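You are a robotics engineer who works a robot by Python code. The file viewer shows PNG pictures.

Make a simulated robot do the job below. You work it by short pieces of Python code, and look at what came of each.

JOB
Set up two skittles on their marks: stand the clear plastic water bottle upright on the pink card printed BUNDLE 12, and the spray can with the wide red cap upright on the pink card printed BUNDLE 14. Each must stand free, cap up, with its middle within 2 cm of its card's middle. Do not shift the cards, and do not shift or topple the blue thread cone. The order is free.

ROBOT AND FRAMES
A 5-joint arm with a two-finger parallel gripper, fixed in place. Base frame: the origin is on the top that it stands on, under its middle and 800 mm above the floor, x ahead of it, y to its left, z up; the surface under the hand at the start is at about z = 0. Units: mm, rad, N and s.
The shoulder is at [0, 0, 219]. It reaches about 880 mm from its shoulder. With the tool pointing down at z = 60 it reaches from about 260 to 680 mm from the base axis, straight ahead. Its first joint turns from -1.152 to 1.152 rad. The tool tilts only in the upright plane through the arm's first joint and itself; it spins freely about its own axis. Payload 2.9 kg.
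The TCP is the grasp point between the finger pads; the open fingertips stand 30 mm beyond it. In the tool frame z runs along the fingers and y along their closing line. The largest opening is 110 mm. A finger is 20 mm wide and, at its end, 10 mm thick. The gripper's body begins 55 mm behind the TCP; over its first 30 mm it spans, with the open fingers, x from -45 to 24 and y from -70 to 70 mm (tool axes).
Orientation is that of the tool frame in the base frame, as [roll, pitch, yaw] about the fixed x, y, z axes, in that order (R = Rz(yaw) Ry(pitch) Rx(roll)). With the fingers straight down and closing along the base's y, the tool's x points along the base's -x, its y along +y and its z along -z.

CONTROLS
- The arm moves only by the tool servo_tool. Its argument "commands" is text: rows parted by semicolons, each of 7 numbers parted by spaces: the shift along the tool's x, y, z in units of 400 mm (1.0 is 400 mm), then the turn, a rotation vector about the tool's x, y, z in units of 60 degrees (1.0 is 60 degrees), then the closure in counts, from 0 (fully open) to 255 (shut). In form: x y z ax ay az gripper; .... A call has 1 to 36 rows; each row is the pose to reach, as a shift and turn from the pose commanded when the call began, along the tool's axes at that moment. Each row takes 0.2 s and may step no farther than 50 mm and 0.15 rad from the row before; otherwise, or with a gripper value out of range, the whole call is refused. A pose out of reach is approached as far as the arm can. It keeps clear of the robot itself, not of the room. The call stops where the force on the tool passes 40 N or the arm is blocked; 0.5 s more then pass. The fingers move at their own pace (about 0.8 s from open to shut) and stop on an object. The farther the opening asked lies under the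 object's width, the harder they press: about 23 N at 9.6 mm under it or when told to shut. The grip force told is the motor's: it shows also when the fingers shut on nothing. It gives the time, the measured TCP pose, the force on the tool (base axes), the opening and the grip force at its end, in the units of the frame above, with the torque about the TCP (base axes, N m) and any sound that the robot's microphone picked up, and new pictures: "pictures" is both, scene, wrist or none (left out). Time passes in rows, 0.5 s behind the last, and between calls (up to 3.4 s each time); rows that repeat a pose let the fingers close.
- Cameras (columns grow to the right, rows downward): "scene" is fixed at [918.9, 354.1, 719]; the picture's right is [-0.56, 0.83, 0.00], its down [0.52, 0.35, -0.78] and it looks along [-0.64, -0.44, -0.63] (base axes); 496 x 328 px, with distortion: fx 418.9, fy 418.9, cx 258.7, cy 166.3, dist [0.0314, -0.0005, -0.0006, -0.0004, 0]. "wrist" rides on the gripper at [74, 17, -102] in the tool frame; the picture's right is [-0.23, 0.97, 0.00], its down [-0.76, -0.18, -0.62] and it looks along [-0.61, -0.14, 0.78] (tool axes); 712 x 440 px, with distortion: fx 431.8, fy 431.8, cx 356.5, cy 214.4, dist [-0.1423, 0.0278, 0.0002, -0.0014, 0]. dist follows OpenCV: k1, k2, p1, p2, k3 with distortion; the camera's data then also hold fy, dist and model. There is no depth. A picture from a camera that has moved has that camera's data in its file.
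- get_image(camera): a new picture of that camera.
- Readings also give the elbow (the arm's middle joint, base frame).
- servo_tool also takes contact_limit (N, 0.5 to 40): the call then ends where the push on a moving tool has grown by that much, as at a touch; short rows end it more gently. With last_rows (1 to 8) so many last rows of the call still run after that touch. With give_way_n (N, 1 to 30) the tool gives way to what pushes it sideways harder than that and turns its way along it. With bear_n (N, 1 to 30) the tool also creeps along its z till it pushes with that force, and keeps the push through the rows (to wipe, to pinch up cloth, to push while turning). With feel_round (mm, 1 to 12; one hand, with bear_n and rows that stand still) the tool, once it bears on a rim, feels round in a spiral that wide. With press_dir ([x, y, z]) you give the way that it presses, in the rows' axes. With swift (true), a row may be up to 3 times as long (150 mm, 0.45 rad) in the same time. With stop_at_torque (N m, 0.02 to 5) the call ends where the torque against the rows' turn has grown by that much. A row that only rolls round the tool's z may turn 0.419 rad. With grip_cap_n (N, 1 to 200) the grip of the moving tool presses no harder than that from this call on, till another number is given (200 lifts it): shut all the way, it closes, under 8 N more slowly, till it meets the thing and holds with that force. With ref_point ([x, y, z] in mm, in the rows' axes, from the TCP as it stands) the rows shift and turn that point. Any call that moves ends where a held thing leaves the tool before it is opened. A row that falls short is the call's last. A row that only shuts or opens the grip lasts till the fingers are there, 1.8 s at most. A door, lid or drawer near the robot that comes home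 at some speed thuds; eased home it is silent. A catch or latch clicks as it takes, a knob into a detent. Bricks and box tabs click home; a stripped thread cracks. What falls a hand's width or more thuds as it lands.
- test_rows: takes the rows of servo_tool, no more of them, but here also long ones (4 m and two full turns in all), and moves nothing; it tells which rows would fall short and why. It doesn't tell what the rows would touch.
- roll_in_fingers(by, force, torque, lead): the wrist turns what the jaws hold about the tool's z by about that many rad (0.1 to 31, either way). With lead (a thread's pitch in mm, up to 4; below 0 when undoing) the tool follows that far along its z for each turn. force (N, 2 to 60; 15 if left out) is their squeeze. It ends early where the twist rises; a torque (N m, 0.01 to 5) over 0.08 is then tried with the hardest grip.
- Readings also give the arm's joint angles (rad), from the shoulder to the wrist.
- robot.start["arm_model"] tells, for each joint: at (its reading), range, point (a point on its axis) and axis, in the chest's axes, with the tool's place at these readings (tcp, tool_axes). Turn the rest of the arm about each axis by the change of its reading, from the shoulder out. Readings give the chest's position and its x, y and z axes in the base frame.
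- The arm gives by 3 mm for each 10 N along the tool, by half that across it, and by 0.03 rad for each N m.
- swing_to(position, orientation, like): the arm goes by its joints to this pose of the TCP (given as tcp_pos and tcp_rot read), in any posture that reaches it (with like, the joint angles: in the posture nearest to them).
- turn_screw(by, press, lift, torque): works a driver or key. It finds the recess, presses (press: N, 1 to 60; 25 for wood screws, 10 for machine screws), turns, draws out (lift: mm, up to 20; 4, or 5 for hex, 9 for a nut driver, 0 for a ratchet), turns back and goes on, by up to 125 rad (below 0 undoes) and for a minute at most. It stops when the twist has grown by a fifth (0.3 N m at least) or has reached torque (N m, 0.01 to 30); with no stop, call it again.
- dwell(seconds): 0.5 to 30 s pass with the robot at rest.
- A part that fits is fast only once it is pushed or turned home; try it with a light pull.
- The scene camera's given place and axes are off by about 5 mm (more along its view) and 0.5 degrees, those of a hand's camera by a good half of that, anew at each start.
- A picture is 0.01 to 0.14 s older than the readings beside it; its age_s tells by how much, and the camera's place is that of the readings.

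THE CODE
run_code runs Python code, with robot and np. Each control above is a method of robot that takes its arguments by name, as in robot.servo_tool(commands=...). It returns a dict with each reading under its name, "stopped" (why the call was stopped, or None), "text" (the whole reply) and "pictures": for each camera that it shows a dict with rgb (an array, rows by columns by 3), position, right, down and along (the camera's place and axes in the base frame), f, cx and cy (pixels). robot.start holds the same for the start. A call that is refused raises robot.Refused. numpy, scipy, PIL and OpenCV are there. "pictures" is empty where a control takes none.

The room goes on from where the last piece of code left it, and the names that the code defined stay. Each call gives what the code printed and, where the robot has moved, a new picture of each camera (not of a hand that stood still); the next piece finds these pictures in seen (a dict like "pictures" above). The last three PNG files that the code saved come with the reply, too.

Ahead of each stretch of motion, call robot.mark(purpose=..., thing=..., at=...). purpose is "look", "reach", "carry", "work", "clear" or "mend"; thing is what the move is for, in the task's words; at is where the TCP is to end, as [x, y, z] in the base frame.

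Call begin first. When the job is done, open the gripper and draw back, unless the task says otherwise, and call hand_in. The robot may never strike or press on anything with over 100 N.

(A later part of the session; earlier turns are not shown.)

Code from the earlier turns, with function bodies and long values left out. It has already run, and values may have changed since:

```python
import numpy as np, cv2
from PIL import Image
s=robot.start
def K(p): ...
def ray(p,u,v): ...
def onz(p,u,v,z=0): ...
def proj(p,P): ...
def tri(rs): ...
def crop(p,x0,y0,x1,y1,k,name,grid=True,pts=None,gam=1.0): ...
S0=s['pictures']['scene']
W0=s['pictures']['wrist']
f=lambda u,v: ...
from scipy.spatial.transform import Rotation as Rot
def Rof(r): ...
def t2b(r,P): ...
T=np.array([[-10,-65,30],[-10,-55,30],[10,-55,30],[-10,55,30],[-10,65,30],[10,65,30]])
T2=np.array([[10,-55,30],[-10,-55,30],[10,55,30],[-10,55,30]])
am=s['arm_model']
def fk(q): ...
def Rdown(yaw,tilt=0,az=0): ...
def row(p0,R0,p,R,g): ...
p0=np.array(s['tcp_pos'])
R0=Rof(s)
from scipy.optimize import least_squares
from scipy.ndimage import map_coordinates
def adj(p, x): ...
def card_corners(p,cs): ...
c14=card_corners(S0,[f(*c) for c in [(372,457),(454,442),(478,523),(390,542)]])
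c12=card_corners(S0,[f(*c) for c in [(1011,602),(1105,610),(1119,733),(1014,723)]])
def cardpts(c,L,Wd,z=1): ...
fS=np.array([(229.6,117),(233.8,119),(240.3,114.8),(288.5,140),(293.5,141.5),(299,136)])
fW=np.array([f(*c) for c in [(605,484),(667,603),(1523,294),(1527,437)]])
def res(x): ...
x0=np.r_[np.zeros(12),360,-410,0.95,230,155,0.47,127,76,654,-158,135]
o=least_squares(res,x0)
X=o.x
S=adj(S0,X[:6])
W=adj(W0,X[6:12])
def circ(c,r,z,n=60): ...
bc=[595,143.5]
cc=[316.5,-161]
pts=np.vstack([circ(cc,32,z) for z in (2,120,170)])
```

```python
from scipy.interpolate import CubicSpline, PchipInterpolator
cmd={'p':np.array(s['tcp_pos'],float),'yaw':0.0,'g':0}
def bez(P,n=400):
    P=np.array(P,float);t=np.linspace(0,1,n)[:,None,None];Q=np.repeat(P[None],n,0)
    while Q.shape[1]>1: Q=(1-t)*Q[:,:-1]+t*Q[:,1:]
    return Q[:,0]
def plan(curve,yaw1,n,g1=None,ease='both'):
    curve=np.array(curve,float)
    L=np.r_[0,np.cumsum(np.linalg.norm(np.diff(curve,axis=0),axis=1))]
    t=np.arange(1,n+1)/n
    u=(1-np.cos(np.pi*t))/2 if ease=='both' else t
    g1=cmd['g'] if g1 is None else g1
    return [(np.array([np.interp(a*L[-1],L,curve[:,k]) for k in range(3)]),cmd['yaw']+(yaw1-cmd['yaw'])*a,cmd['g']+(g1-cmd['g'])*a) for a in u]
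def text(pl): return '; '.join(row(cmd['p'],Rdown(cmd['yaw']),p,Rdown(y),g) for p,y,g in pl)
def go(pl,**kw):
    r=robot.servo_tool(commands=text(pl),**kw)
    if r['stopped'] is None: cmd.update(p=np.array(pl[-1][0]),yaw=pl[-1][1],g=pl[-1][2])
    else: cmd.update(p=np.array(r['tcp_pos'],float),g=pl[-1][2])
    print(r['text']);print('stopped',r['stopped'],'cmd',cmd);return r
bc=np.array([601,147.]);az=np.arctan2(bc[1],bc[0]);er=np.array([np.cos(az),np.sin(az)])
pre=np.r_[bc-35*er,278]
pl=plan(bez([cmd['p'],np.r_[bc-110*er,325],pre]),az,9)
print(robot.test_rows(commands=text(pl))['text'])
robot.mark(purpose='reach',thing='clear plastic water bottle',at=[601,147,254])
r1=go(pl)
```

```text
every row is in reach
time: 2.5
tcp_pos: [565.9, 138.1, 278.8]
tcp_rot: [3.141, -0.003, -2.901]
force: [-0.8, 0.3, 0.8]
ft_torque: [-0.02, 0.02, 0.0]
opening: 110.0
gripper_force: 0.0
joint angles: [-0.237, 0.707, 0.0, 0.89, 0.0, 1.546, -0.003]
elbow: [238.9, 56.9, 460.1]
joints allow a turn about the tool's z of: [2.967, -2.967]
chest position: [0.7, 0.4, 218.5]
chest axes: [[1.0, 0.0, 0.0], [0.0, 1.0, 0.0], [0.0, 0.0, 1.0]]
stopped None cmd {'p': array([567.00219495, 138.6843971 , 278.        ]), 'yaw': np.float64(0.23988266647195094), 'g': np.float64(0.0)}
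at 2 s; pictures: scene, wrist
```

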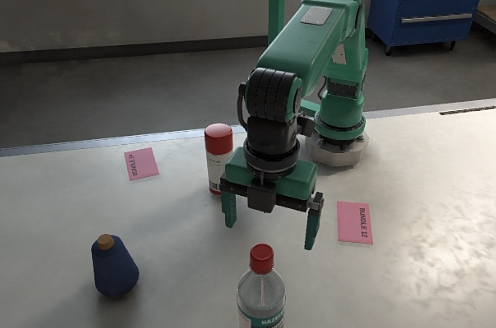

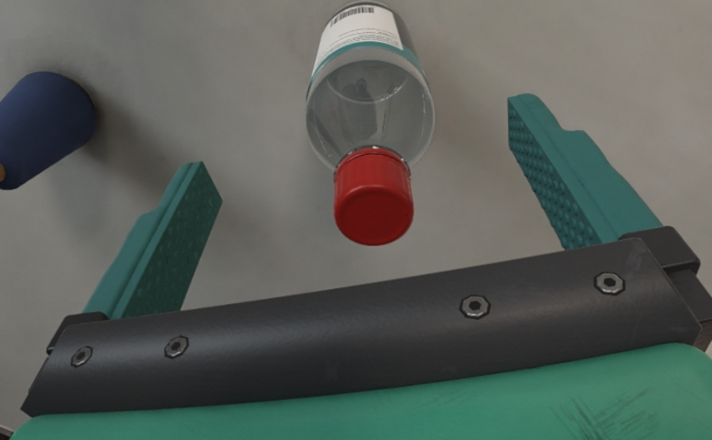

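```python
S1=seen['scene'];W1=seen['wrist'];Wa=adj(W1,X[6:12])
print(tri([ray(S,261.3,251.0),ray(Wa,374,215)]))
print(tri([ray(S,261.3,251.0),ray(W1,374,215)]))
P=tri([ray(S,261.3,251.0),ray(Wa,374,215)])[0]
pts=np.vstack([circ(P,36,z) for z in (5,153)]+[circ(P,16,z) for z in (P[2]-28,P[2]-2)])
crop(W1,290,0,450,260,4,'a.png',gam=0.8,pts=proj(Wa,pts))
crop(S1,210,180,335,300,8,'b.png',gam=0.6,pts=np.vstack([proj(S,t2b(r1,T)),proj(S,pts)]))
print(proj(S,t2b(r1,T)).round(1))
```

```text
(array([598.0961376 , 146.58592625, 245.95718498]), [np.float64(0.8781670348641805), np.float64(0.8781670348642255)])
(array([598.76724043, 145.98544287, 246.69434042]), [np.float64(0.03710773066417602), np.float64(0.037107730664123185)])
[[225.8 226.1]
 [232.  227.9]
 [237.2 218.6]
 [303.8 248.3]
 [310.7 250.2]
 [314.3 239.9]]
at 2 s; pictures: a.png, b.png
```

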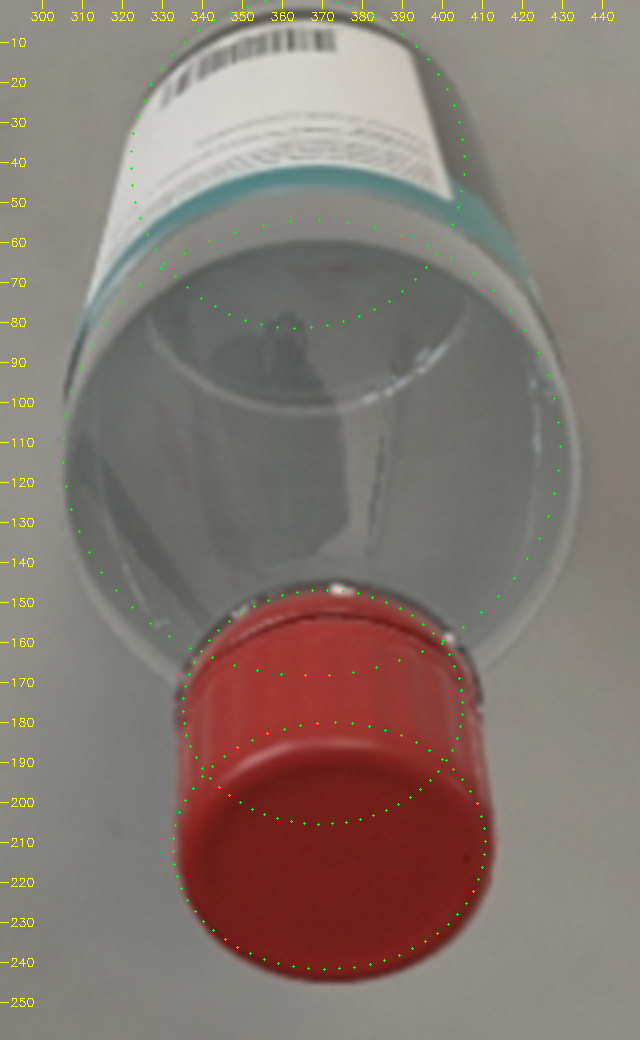

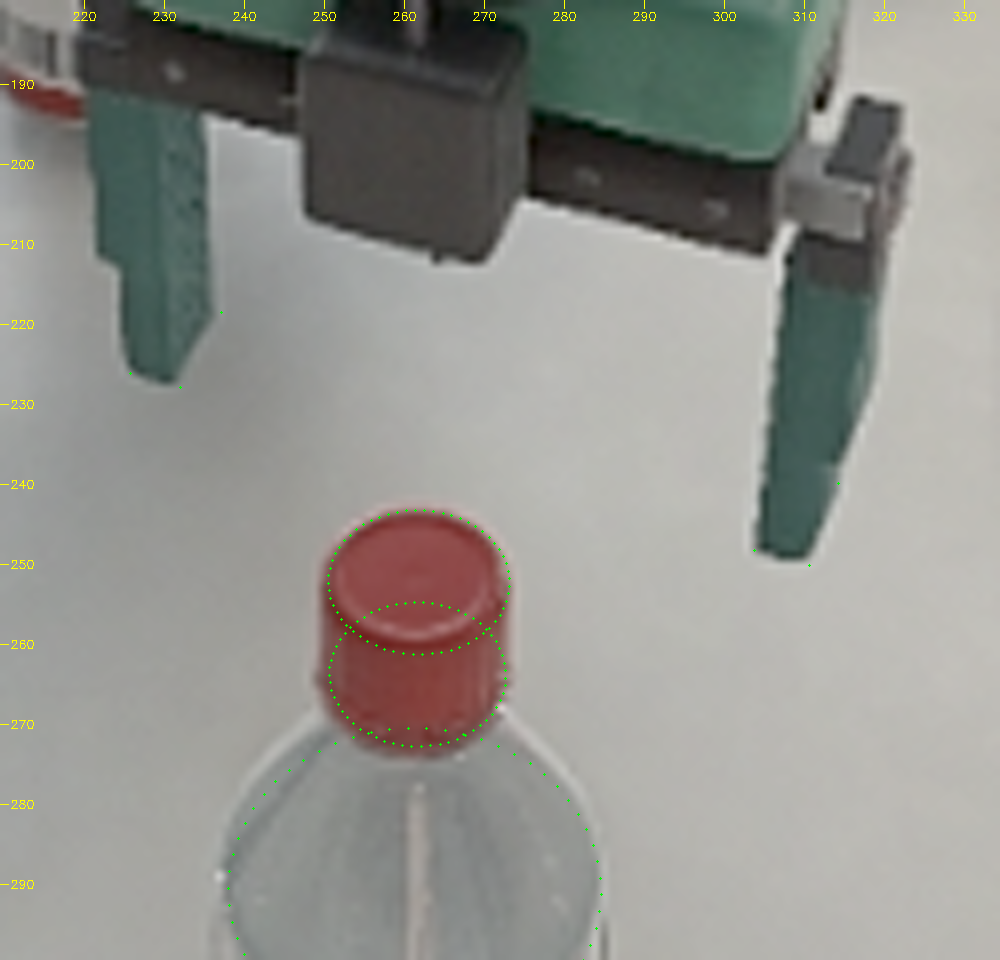

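```python
G=np.array([600,147.3,251.])
pl=plan(bez([cmd['p'],np.r_[G[:2]-6*er,268],G]),az,5,g1=115)
pl+=[(G,az,140),(G,az,255)]
robot.mark(purpose='reach',thing='clear plastic water bottle',at=G.tolist())
r2=go(pl)
```

```text
time: 5.0
tcp_pos: [598.7, 146.3, 250.1]
tcp_rot: [3.141, -0.005, -2.901]
force: [0.2, -0.1, 1.1]
mean force: [0.07, 0.11, -0.2]
ft_torque: [0.0, -0.01, 0.02]
opening: 33.8
gripper_force: 23.7
joint angles: [-0.239, 0.867, 0.0, 0.686, 0.0, 1.592, 0.0]
elbow: [268.0, 63.1, 414.3]
joints allow a turn about the tool's z of: [2.967, -2.967]
chest position: [0.7, 0.4, 218.5]
chest axes: [[1.0, 0.0, 0.0], [0.0, 1.0, 0.0], [0.0, 0.0, 1.0]]
stopped None cmd {'p': array([600. , 147.3, 251. ]), 'yaw': np.float64(0.23988266647195094), 'g': 255}
at 5 s; pictures: scene, wrist
```

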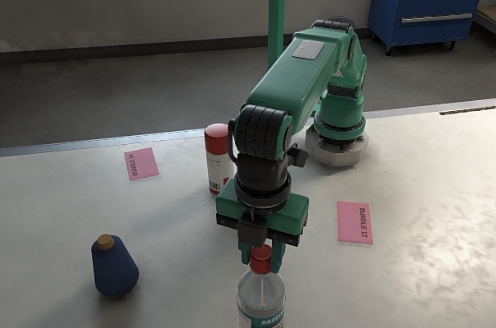

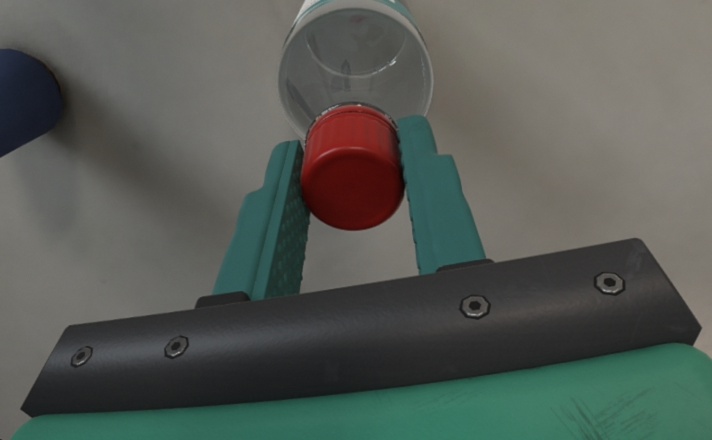

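```python
W2=seen['wrist']
C12=X[15:17].copy();C14=X[12:14].copy()
az12=np.arctan2(C12[1],C12[0])
def arch(A,B,ztop,rad=45):
    A=np.array(A,float);B=np.array(B,float);d=B[:2]-A[:2];d/=np.linalg.norm(d)
    c1=bez([A,np.r_[A[:2],(A[2]+ztop)/2],np.r_[A[:2],ztop],np.r_[A[:2]+rad*d,ztop]],100)
    c2=bez([np.r_[B[:2]-rad*d,ztop],np.r_[B[:2],ztop],B],100)
    return np.vstack([c1,c2])
pl=plan(arch(cmd['p'],np.r_[C12,265],291,70),az12,20)
print(robot.test_rows(commands=text(pl))['text'])
robot.mark(purpose='carry',thing='clear plastic water bottle',at=[float(C12[0]),float(C12[1]),251])
r3=go(pl)
```

```text
every row is in reach
time: 9.4
tcp_pos: [238.8, 162.8, 265.3]
tcp_rot: [-3.141, 0.001, -2.541]
force: [0.2, -0.2, -7.1]
ft_torque: [0.01, 0.01, -0.02]
opening: 33.8
gripper_force: 22.6
joint angles: [-0.6, -0.201, 0.0, 2.131, 0.0, 1.211, 0.0]
elbow: [-35.2, -21.4, 555.5]
joints allow a turn about the tool's z of: [2.967, -2.967]
chest position: [0.7, 0.4, 218.5]
chest axes: [[1.0, 0.0, 0.0], [0.0, 1.0, 0.0], [0.0, 0.0, 1.0]]
stopped None cmd {'p': array([239.05094334, 164.20253863, 265.        ]), 'yaw': np.float64(0.6018753871910074), 'g': np.float64(255.0)}
at 9 s; pictures: scene, wrist
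```

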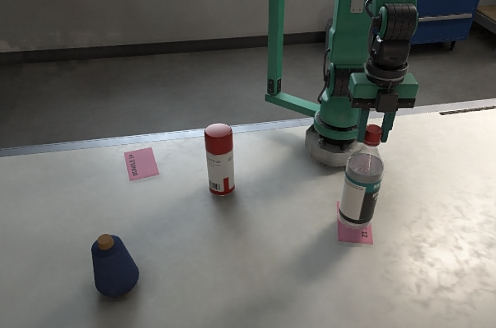

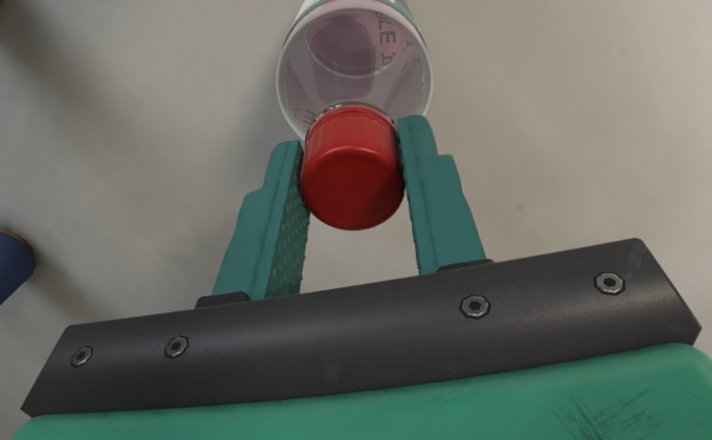

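```python
S3=seen['scene']
p=r3['tcp_pos']
Tg=T.astype(float).copy();Tg[:,1]-=np.sign(Tg[:,1])*(55-17)
pts=np.vstack([circ(p,36,z) for z in (20,168)]+[circ(p,17,z) for z in (233,260)]+[cardpts(X[15:18],127,76),t2b(r3,Tg)])
crop(S3,320,110,410,255,7,'a.png',gam=0.8,pts=proj(S,pts))
crop(S3,325,190,390,255,14,'b.png')
```

```text
at 9 s; pictures: a.png, b.png
```

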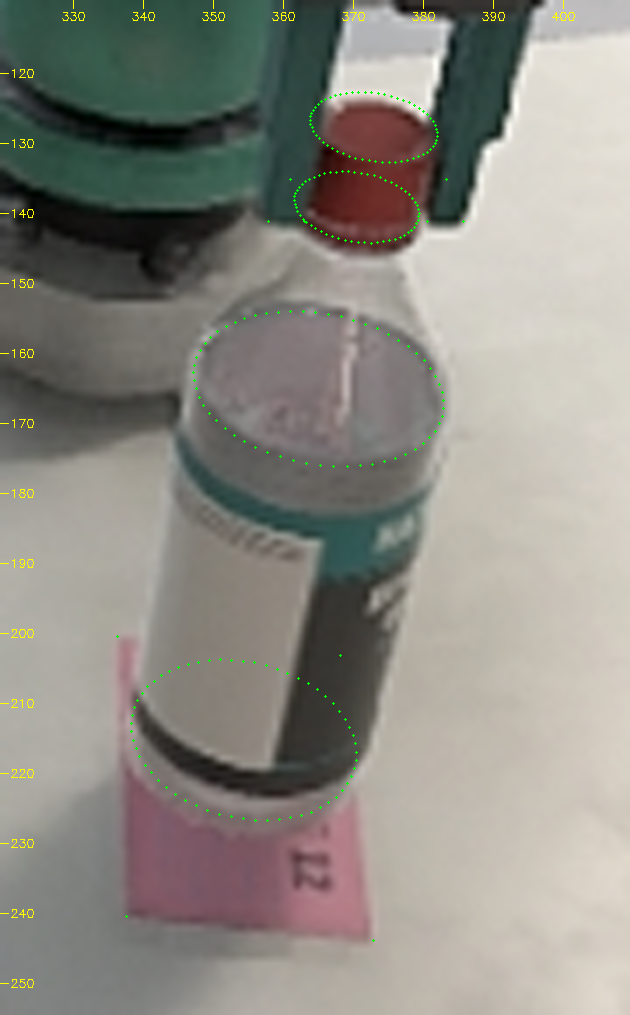

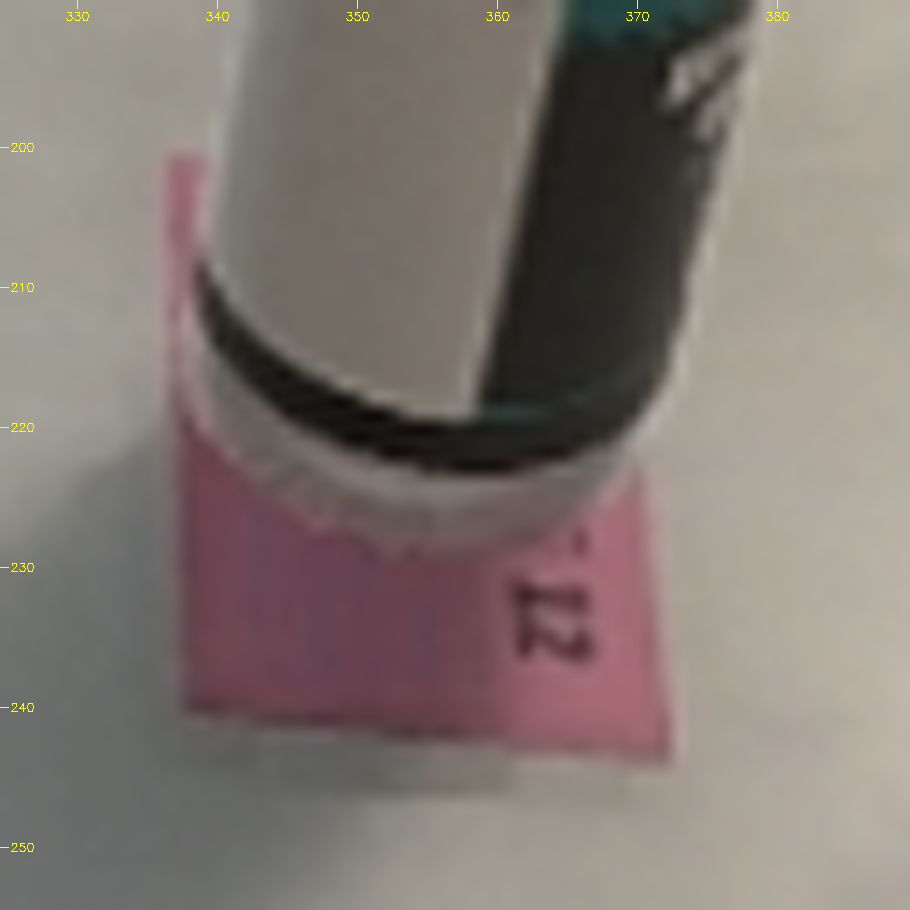

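```python
robot.mark(purpose='carry',thing='clear plastic water bottle',at=[float(C12[0]),float(C12[1]),251])
pl=[(np.r_[C12,z],az12,255) for z in (261,257.5,255,253.5,252.3,251.2,250.2,249.2,248.2)]
r4=go(pl,contact_limit=5)
```

```text
time: 11.4
tcp_pos: [239.0, 164.1, 252.9]
tcp_rot: [-3.141, 0.0, -2.541]
force: [0.7, -0.5, -5.6]
ft_torque: [-0.01, 0.01, -0.02]
opening: 33.8
gripper_force: 23.6
joint angles: [-0.6, -0.19, 0.0, 2.157, 0.0, 1.173, 0.0]
elbow: [-30.3, -20.3, 560.7]
joints allow a turn about the tool's z of: [2.967, -2.967]
chest position: [0.7, 0.4, 218.5]
chest axes: [[1.0, 0.0, 0.0], [0.0, 1.0, 0.0], [0.0, 0.0, 1.0]]
stopped in row 8: the force on the tool changed by as much as was asked; the commanded pose now lies on the row's line, as far along as the tool got
stopped stopped in row 8: the force on the tool changed by as much as was asked; the commanded pose now lies on the row's line, as far along as the tool got cmd {'p': array([239. , 164.1, 252.9]), 'yaw': np.float64(0.6018753871910074), 'g': 255}
at 11 s; pictures: scene, wrist
```

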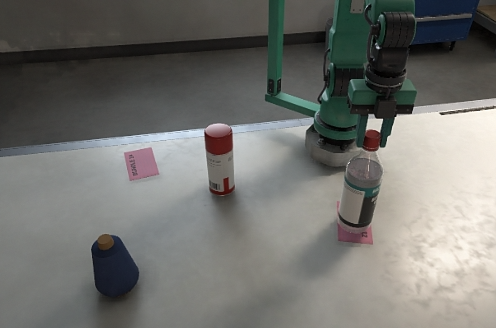

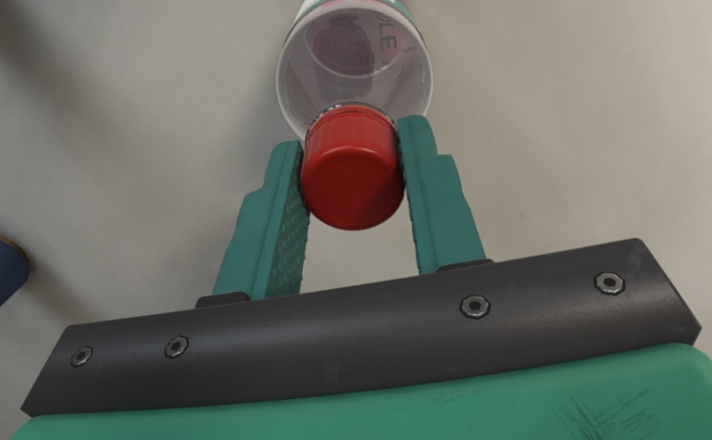

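```python
robot.mark(purpose='carry',thing='clear plastic water bottle',at=[239,164,251])
q=cmd['p']+[0,0,-1.8]
r5=go([(q,az12,255)]*2)
fz=r5.get('mean force',r5['force'])[2]
if max(fz,r5['force'][2])>-3:
    cc=np.array([316.5,-161]);azc=np.arctan2(cc[1],cc[0])
    robot.mark(purpose='clear',thing='clear plastic water bottle',at=[239,164,292])
    pl=[(q,az12,150),(q+[0,0,5],az12,115),(q+[0,0,22],az12,80),(q+[0,0,41],az12,50)]
    r6=go(pl)
    d=cc-q[:2];d/=np.linalg.norm(d)
    A=cmd['p']
    pl=plan(bez([A,np.r_[A[:2]+20*d,312],np.r_[cc-60*d,320],np.r_[cc,290],np.r_[cc,232]]),azc,14,g1=0)
    print(robot.test_rows(commands=text(pl))['text'])
    robot.mark(purpose='reach',thing='spray can with the wide red cap',at=[316.5,-161,132])
    r7=go(pl)
```

```text
time: 11.9
tcp_pos: [239.1, 164.2, 252.8]
tcp_rot: [-3.141, 0.001, -2.541]
force: [-0.2, -0.2, -1.3]
ft_torque: [-0.04, 0.07, -0.01]
opening: 33.8
gripper_force: 23.1
joint angles: [-0.6, -0.19, 0.0, 2.157, 0.0, 1.173, 0.0]
elbow: [-30.3, -20.3, 560.7]
joints allow a turn about the tool's z of: [2.967, -2.967]
chest position: [0.7, 0.4, 218.5]
chest axes: [[1.0, 0.0, 0.0], [0.0, 1.0, 0.0], [0.0, 0.0, 1.0]]
stopped None cmd {'p': array([239. , 164.1, 251.1]), 'yaw': np.float64(0.6018753871910074), 'g': 255}
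time: 14.1
tcp_pos: [238.2, 162.2, 291.7]
tcp_rot: [-3.141, 0.001, -2.541]
force: [-0.2, 0.2, -0.1]
ft_torque: [0.01, -0.02, -0.01]
opening: 88.9
gripper_force: 0.0
joint angles: [-0.6, -0.222, 0.0, 2.068, 0.0, 1.295, 0.0]
elbow: [-38.3, -25.7, 558.4]
joints allow a turn about the tool's z of: [2.967, -2.967]
chest position: [0.7, 0.4, 218.5]
chest axes: [[1.0, 0.0, 0.0], [0.0, 1.0, 0.0], [0.0, 0.0, 1.0]]
stopped None cmd {'p': array([239. , 164.1, 292.1]), 'yaw': np.float64(0.6018753871910074), 'g': 50}
every row is in reach
time: 17.3
tcp_pos: [316.4, -162.4, 230.4]
tcp_rot: [-3.14, -0.004, 2.673]
force: [-0.2, -0.3, 0.1]
ft_torque: [0.04, 0.0, 0.03]
opening: 109.1
gripper_force: 0.1
joint angles: [0.475, 0.03, 0.0, 2.004, 0.0, 1.115, -0.005]
elbow: [37.3, -19.7, 558.5]
joints allow a turn about the tool's z of: [2.967, -2.967]
chest position: [0.7, 0.4, 218.5]
chest axes: [[1.0, 0.0, 0.0], [0.0, 1.0, 0.0], [0.0, 0.0, 1.0]]
stopped None cmd {'p': array([ 316.5, -161. ,  232. ]), 'yaw': np.float64(-0.4705744503538434), 'g': np.float64(0.0)}
at 17 s; pictures: scene, wrist
```

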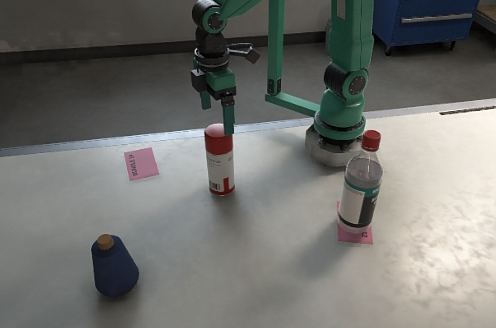

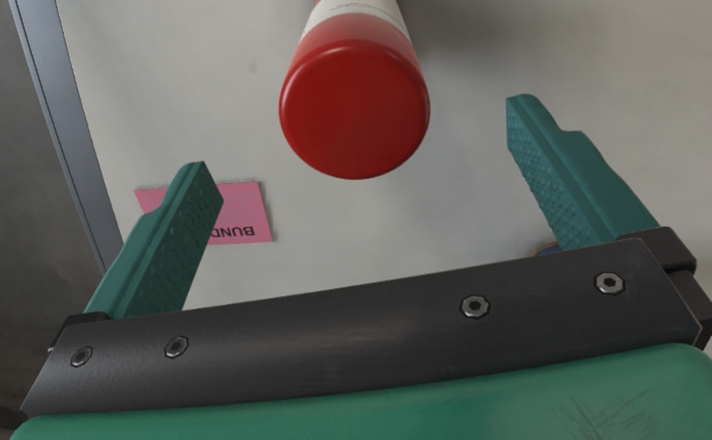

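```python
S7=seen['scene'];W7=seen['wrist'];Wa=adj(W7,X[6:12])
print(tri([ray(S,218,130),ray(Wa,354.5,113)]))
print('card corners wrist',[onz(Wa,*c,1).round(1) for c in ((135,190),(258,181.5),(272.5,241.5))])
print(cardpts(X[12:15],127,76).round(1))
pts=np.vstack([circ(cc,32,z) for z in (127,170)]+[cardpts(X[12:15],127,76)])
crop(W7,120,0,450,260,4,'a.png',gam=0.8,pts=proj(Wa,pts))
# average several still pictures to read the far card
acc=[robot.get_image(camera='scene')['pictures']['scene']['rgb'].astype(float) for _ in range(4)]
m=dict(S7);m['rgb']=np.mean(acc+[S7['rgb'],S0['rgb'],S3['rgb']],0).astype(np.uint8)
cp=proj(S,cardpts(X[12:15],127,76)).astype(np.float32)
H=cv2.getPerspectiveTransform(cp[[3,0,1,2]],np.float32([[0,0],[508,0],[508,304],[0,304]]))
Image.fromarray(cv2.warpPerspective(m['rgb'],H,(508,304),flags=cv2.INTER_CUBIC)).save('b.png')
print('post',onz(S,272,99,85))
```

```text
(array([ 315.81457861, -160.26161529,  172.83503395]), [np.float64(0.19849300771355172), np.float64(0.1984930077134576)])
card corners wrist [array([ 298.3, -428.1,    1. ]), array([ 371.2, -326.3,    1. ]), array([ 432.1, -370.9,    1. ])]
[[ 358.5 -473.2    1. ]
 [ 296.7 -429.     1. ]
 [ 370.4 -325.6    1. ]
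 [ 432.3 -369.8    1. ]]
post [   3.72369575 -212.47151753   85.        ]
at 17 s; pictures: a.png, b.png
```

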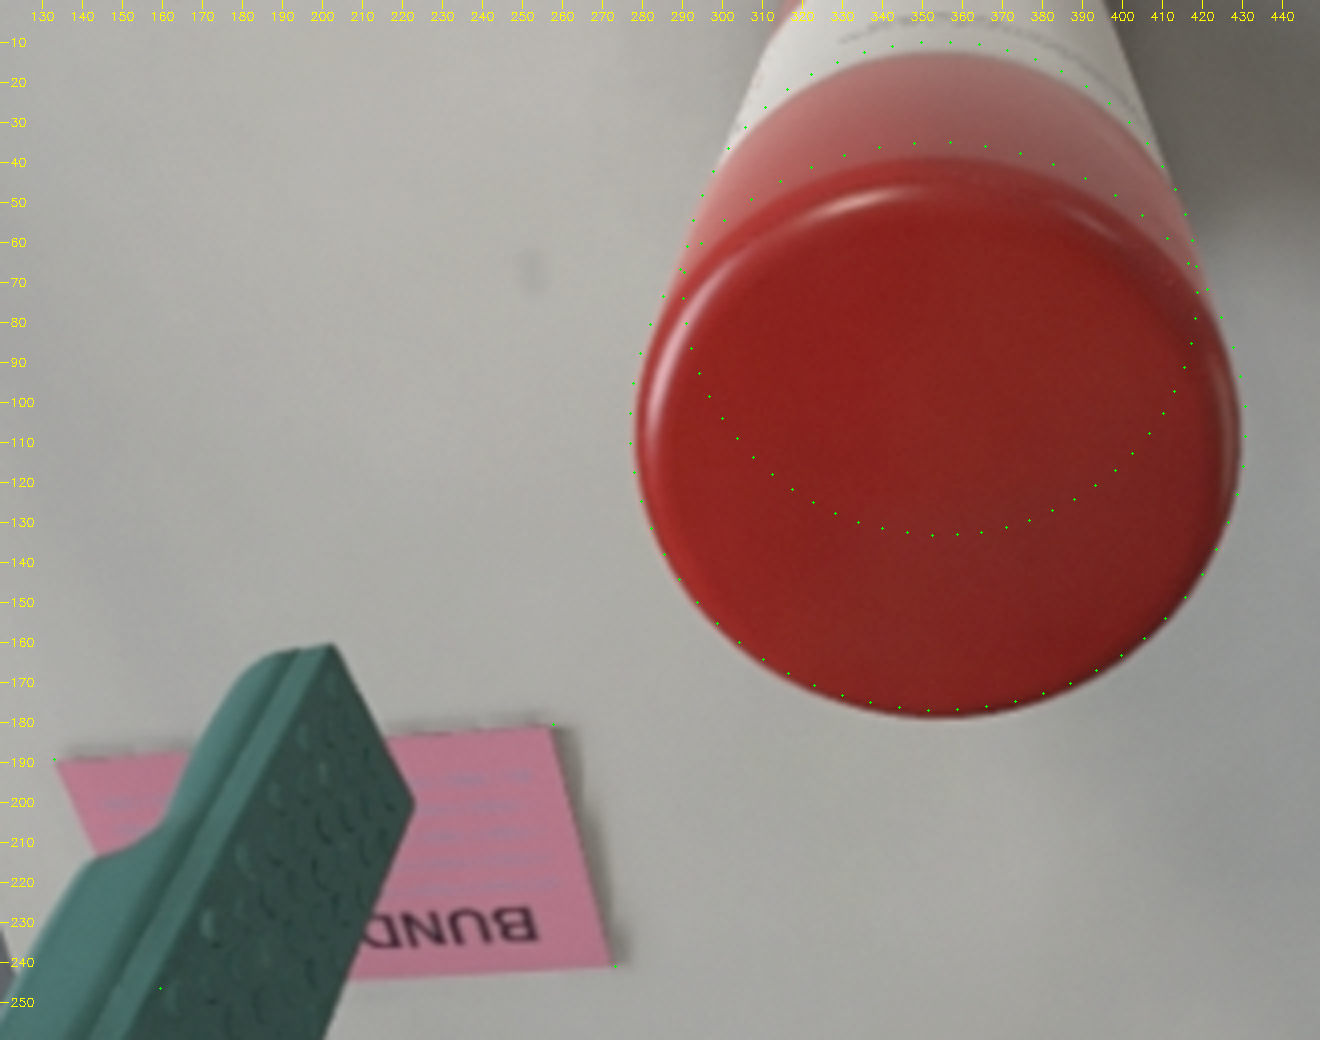

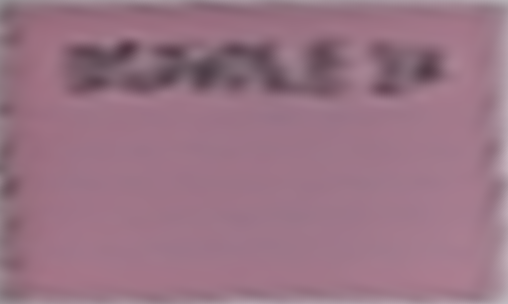

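```python
G=np.array([316.8,-160.8,132.])
pl=plan(np.array([cmd['p'],G]),azc,6,g1=50)
pl+=[(G,azc,75),(G,azc,255)]
robot.mark(purpose='reach',thing='spray can with the wide red cap',at=G.tolist())
r8=go(pl)
```

```text
time: 20.1
tcp_pos: [317.2, -161.6, 131.1]
tcp_rot: [-3.14, -0.003, 2.671]
force: [-0.2, 0.6, 0.2]
mean force: [-0.08, 0.23, -0.15]
ft_torque: [0.12, -0.08, 0.03]
opening: 65.5
gripper_force: 22.9
joint angles: [0.471, 0.185, 0.0, 2.152, 0.0, 0.806, -0.003]
elbow: [82.9, -38.1, 547.3]
joints allow a turn about the tool's z of: [2.967, -2.967]
chest position: [0.7, 0.4, 218.5]
chest axes: [[1.0, 0.0, 0.0], [0.0, 1.0, 0.0], [0.0, 0.0, 1.0]]
stopped None cmd {'p': array([ 316.8, -160.8,  132. ]), 'yaw': np.float64(-0.4705744503538433), 'g': 255}
at 20 s; pictures: scene, wrist
```

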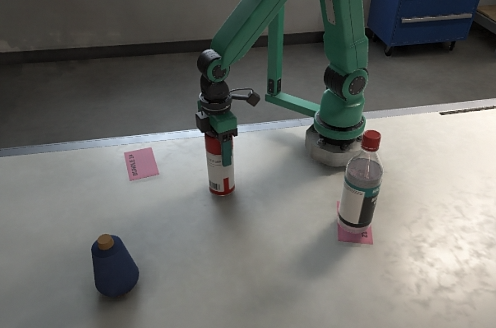

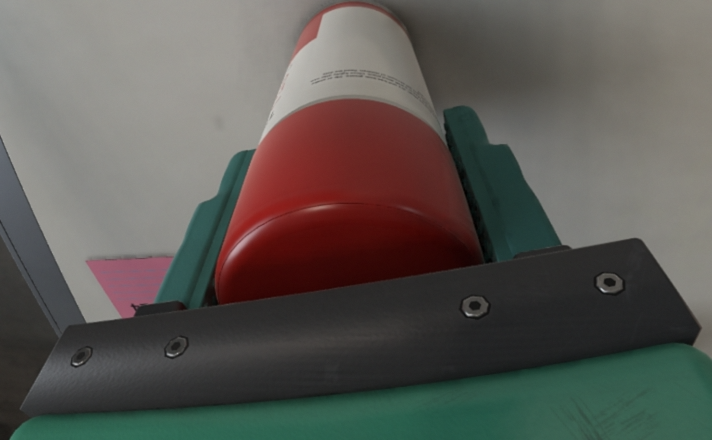

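```python
W8=seen['wrist']
C14=np.array([364.9,-399.6]);az14=np.arctan2(C14[1],C14[0])
pl=plan(arch(cmd['p'],np.r_[C14,146],172,60),az14,15)
print(robot.test_rows(commands=text(pl))['text'])
robot.mark(purpose='carry',thing='spray can with the wide red cap',at=[364.9,-399.6,133])
r9=go(pl)
W9=robot.get_image(camera='wrist')['pictures']['wrist'];Wa=adj(W9,X[6:12])
p=r9['tcp_pos']
pts=np.vstack([circ(p,33,p[2]-131),cardpts(X[12:15],127,76)])
crop(W9,200,0,520,160,4,'a.png',gam=0.8,pts=proj(Wa,pts))
```

```text
every row is in reach
time: 23.7
tcp_pos: [363.9, -400.2, 146.2]
tcp_rot: [-3.141, 0.001, 2.308]
force: [-0.1, 0.2, -3.2]
ft_torque: [0.02, 0.02, -0.01]
opening: 65.5
gripper_force: 22.8
joint angles: [0.833, 0.635, 0.0, 1.408, 0.0, 1.098, 0.0]
elbow: [151.4, -166.9, 473.6]
joints allow a turn about the tool's z of: [2.967, -2.967]
chest position: [0.7, 0.4, 218.5]
chest axes: [[1.0, 0.0, 0.0], [0.0, 1.0, 0.0], [0.0, 0.0, 1.0]]
stopped None cmd {'p': array([ 364.9, -399.6,  146. ]), 'yaw': np.float64(-0.8307561752517589), 'g': np.float64(255.0)}
at 24 s; pictures: scene, wrist, a.png
```

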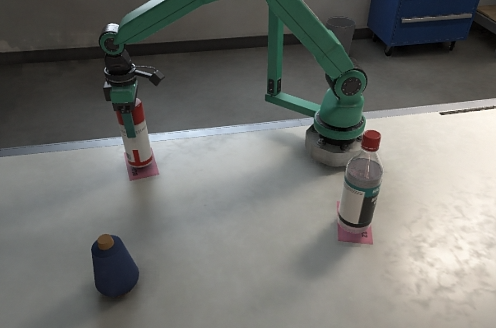

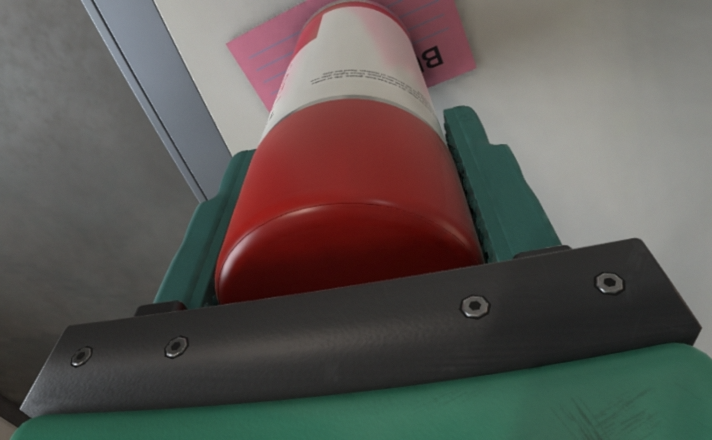

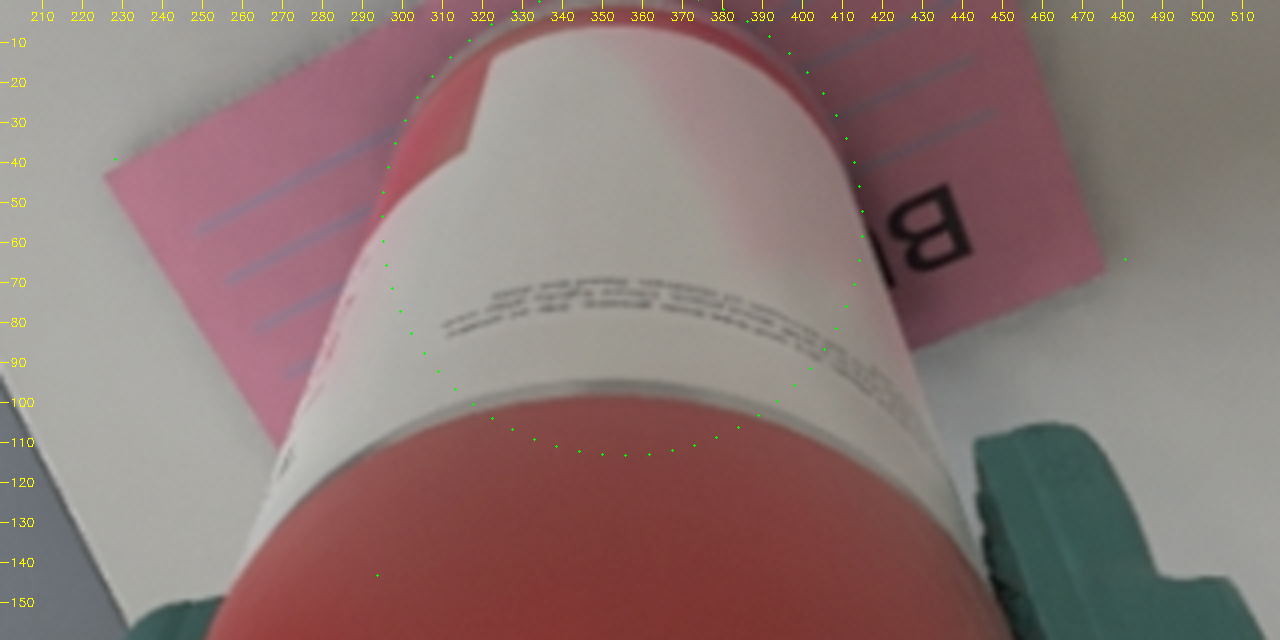

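```python
print('card middle by wrist',(onz(Wa,225,43,2)+onz(Wa,476.5,67,2))/2)
robot.mark(purpose='carry',thing='spray can with the wide red cap',at=[364.9,-399.6,133])
pl=[(np.r_[C14,z],az14,255) for z in (142,138.5,136,134.5,133.3,132.3)]
r10=go(pl,contact_limit=8)
if r10['force'][2]>-1.2:
    q=cmd['p'].copy()
    robot.mark(purpose='clear',thing='spray can with the wide red cap',at=[364.9,-399.6,272])
    pl=[(q,az14,35)]+[(p,y,max(0,35-12*(i+1))) for i,(p,y,g) in enumerate(plan(np.array([q,q+[0,0,140]]),az14,8))]
    r11=go(pl)
```

```text
card middle by wrist [ 363.12336604 -401.87753736    2.        ]
time: 25.1
tcp_pos: [365.0, -400.6, 135.4]
tcp_rot: [3.141, 0.0, 2.31]
force: [-0.5, 0.0, 1.9]
ft_torque: [0.11, -0.02, 0.01]
opening: 65.5
gripper_force: 23.2
joint angles: [0.833, 0.651, 0.0, 1.417, 0.0, 1.073, 0.0]
elbow: [152.0, -167.2, 473.6]
joints allow a turn about the tool's z of: [2.967, -2.967]
chest position: [0.7, 0.4, 218.5]
chest axes: [[1.0, 0.0, 0.0], [0.0, 1.0, 0.0], [0.0, 0.0, 1.0]]
stopped None cmd {'p': array([ 364.9, -399.6,  132.3]), 'yaw': np.float64(-0.8307561752517589), 'g': 255}
time: 28.4
tcp_pos: [364.3, -400.9, 272.5]
tcp_rot: [3.141, 0.0, 2.31]
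force: [-0.4, -0.4, 0.7]
ft_torque: [-0.03, 0.01, 0.02]
opening: 109.7
gripper_force: 0.0
joint angles: [0.833, 0.545, 0.0, 1.175, 0.0, 1.422, -0.002]
elbow: [134.3, -151.0, 496.8]
joints allow a turn about the tool's z of: [2.967, -2.967]
chest position: [0.7, 0.4, 218.5]
chest axes: [[1.0, 0.0, 0.0], [0.0, 1.0, 0.0], [0.0, 0.0, 1.0]]
stopped None cmd {'p': array([ 364.9, -399.6,  272.3]), 'yaw': np.float64(-0.8307561752517589), 'g': 0}
at 28 s; pictures: scene, wrist
```

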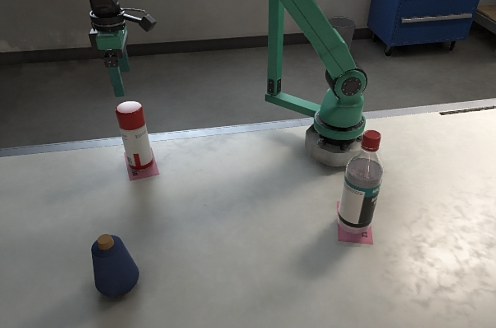

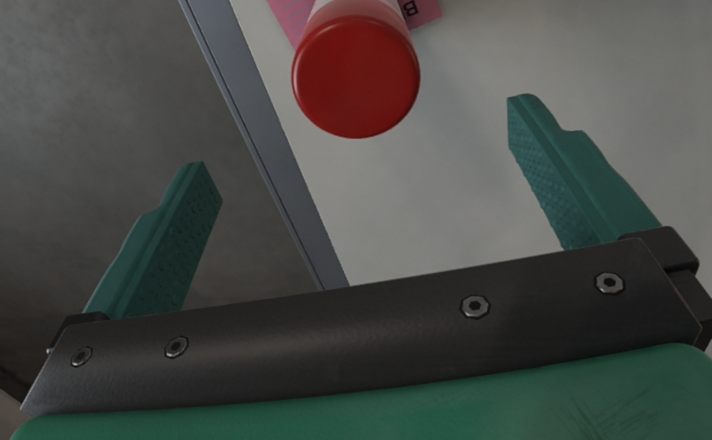

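```python
SF=robot.get_image(camera='scene')['pictures']['scene'];WF=seen['wrist'];Wa=adj(WF,X[6:12])
print('can top',tri([ray(S,128.5,107),ray(Wa,355.5,79)]),'card',C14)
print('bottle top',onz(S,373,133,249),'card',C12)
pts=np.vstack([circ(C12,36,7),circ(C12,17,247),cardpts(X[15:18],127,76)])
crop(SF,320,115,405,255,7,'a.png',pts=proj(S,pts))
pts=np.vstack([circ(C14,33,4),circ(C14,32,173),cardpts(X[12:15],127,76)])
crop(SF,100,90,180,190,9,'b.png',pts=proj(S,pts))
d=np.abs(SF['rgb'].astype(float)-S0['rgb']).max(2)
Image.fromarray(np.clip(d*4,0,255).astype(np.uint8)).resize((1240,820)).save('c.png')
```

```text
can top (array([ 363.4296852 , -399.18971782,  174.51177516]), [np.float64(0.5433431018758376), np.float64(0.5433431018755503)]) card [ 364.9 -399.6]
bottle top [239.7441074 165.4431612 249.       ] card [239.05094334 164.20253863]
at 28 s; pictures: a.png, b.png, c.png
```

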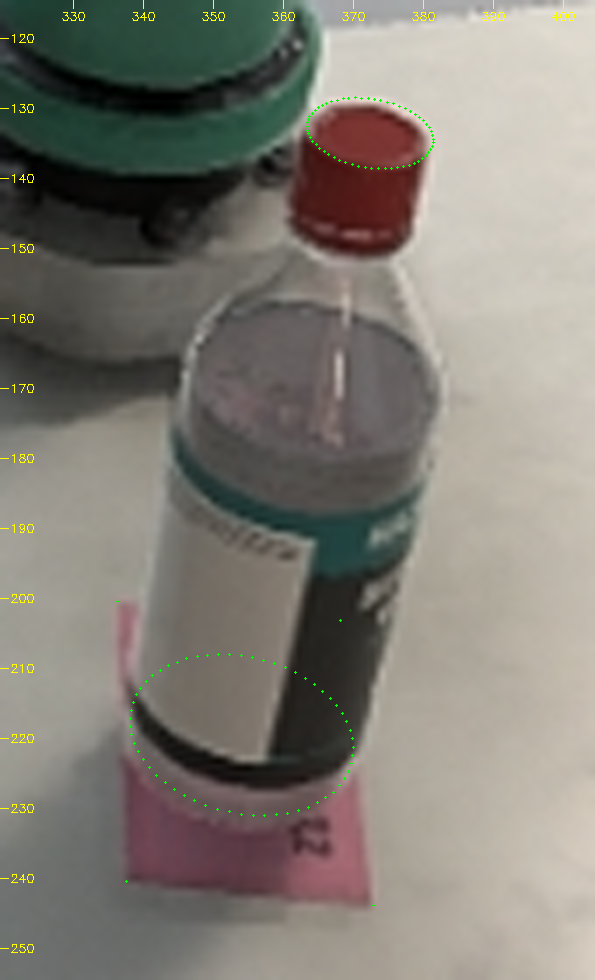

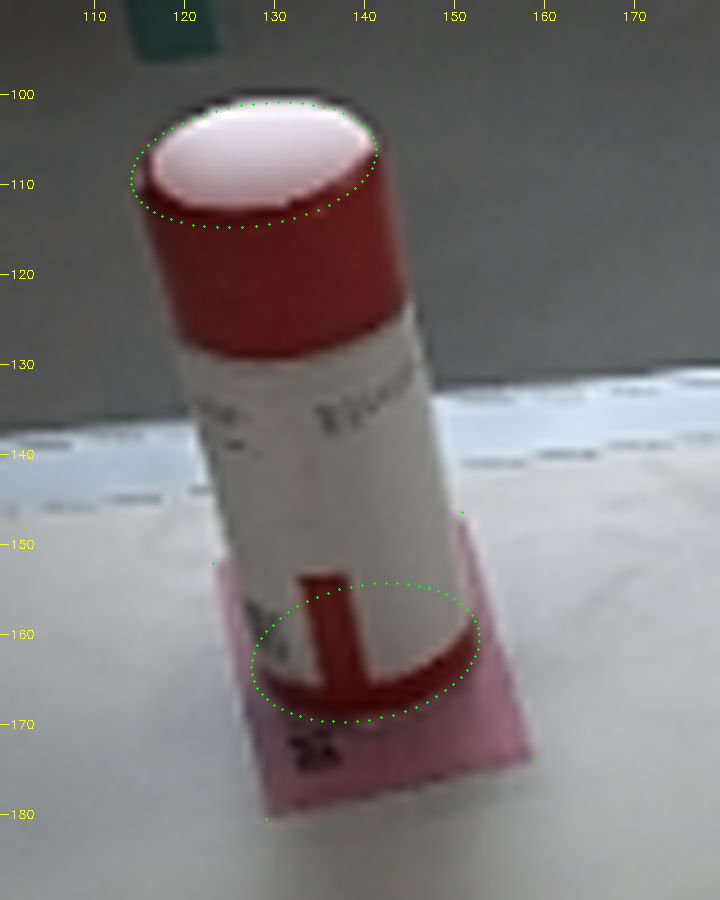

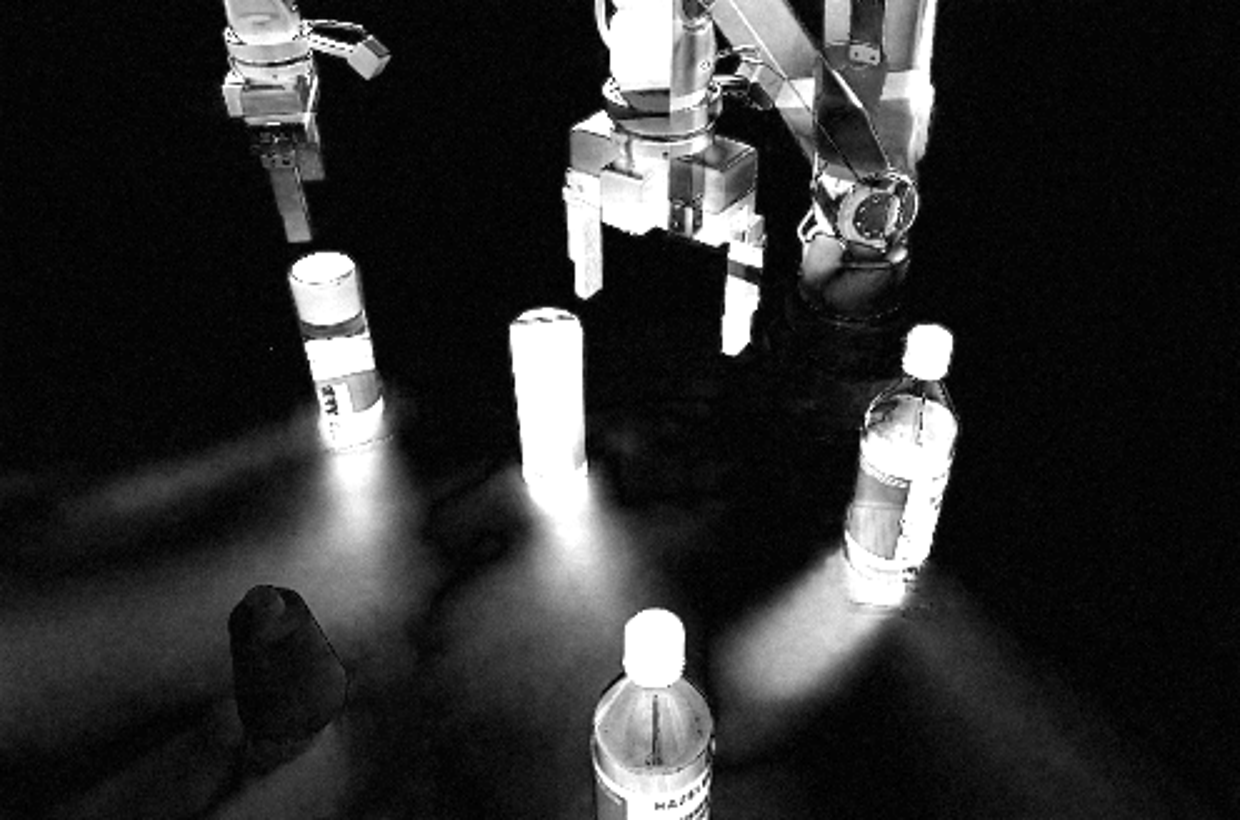

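Request:
hand_in()

```text
Handed in.
```

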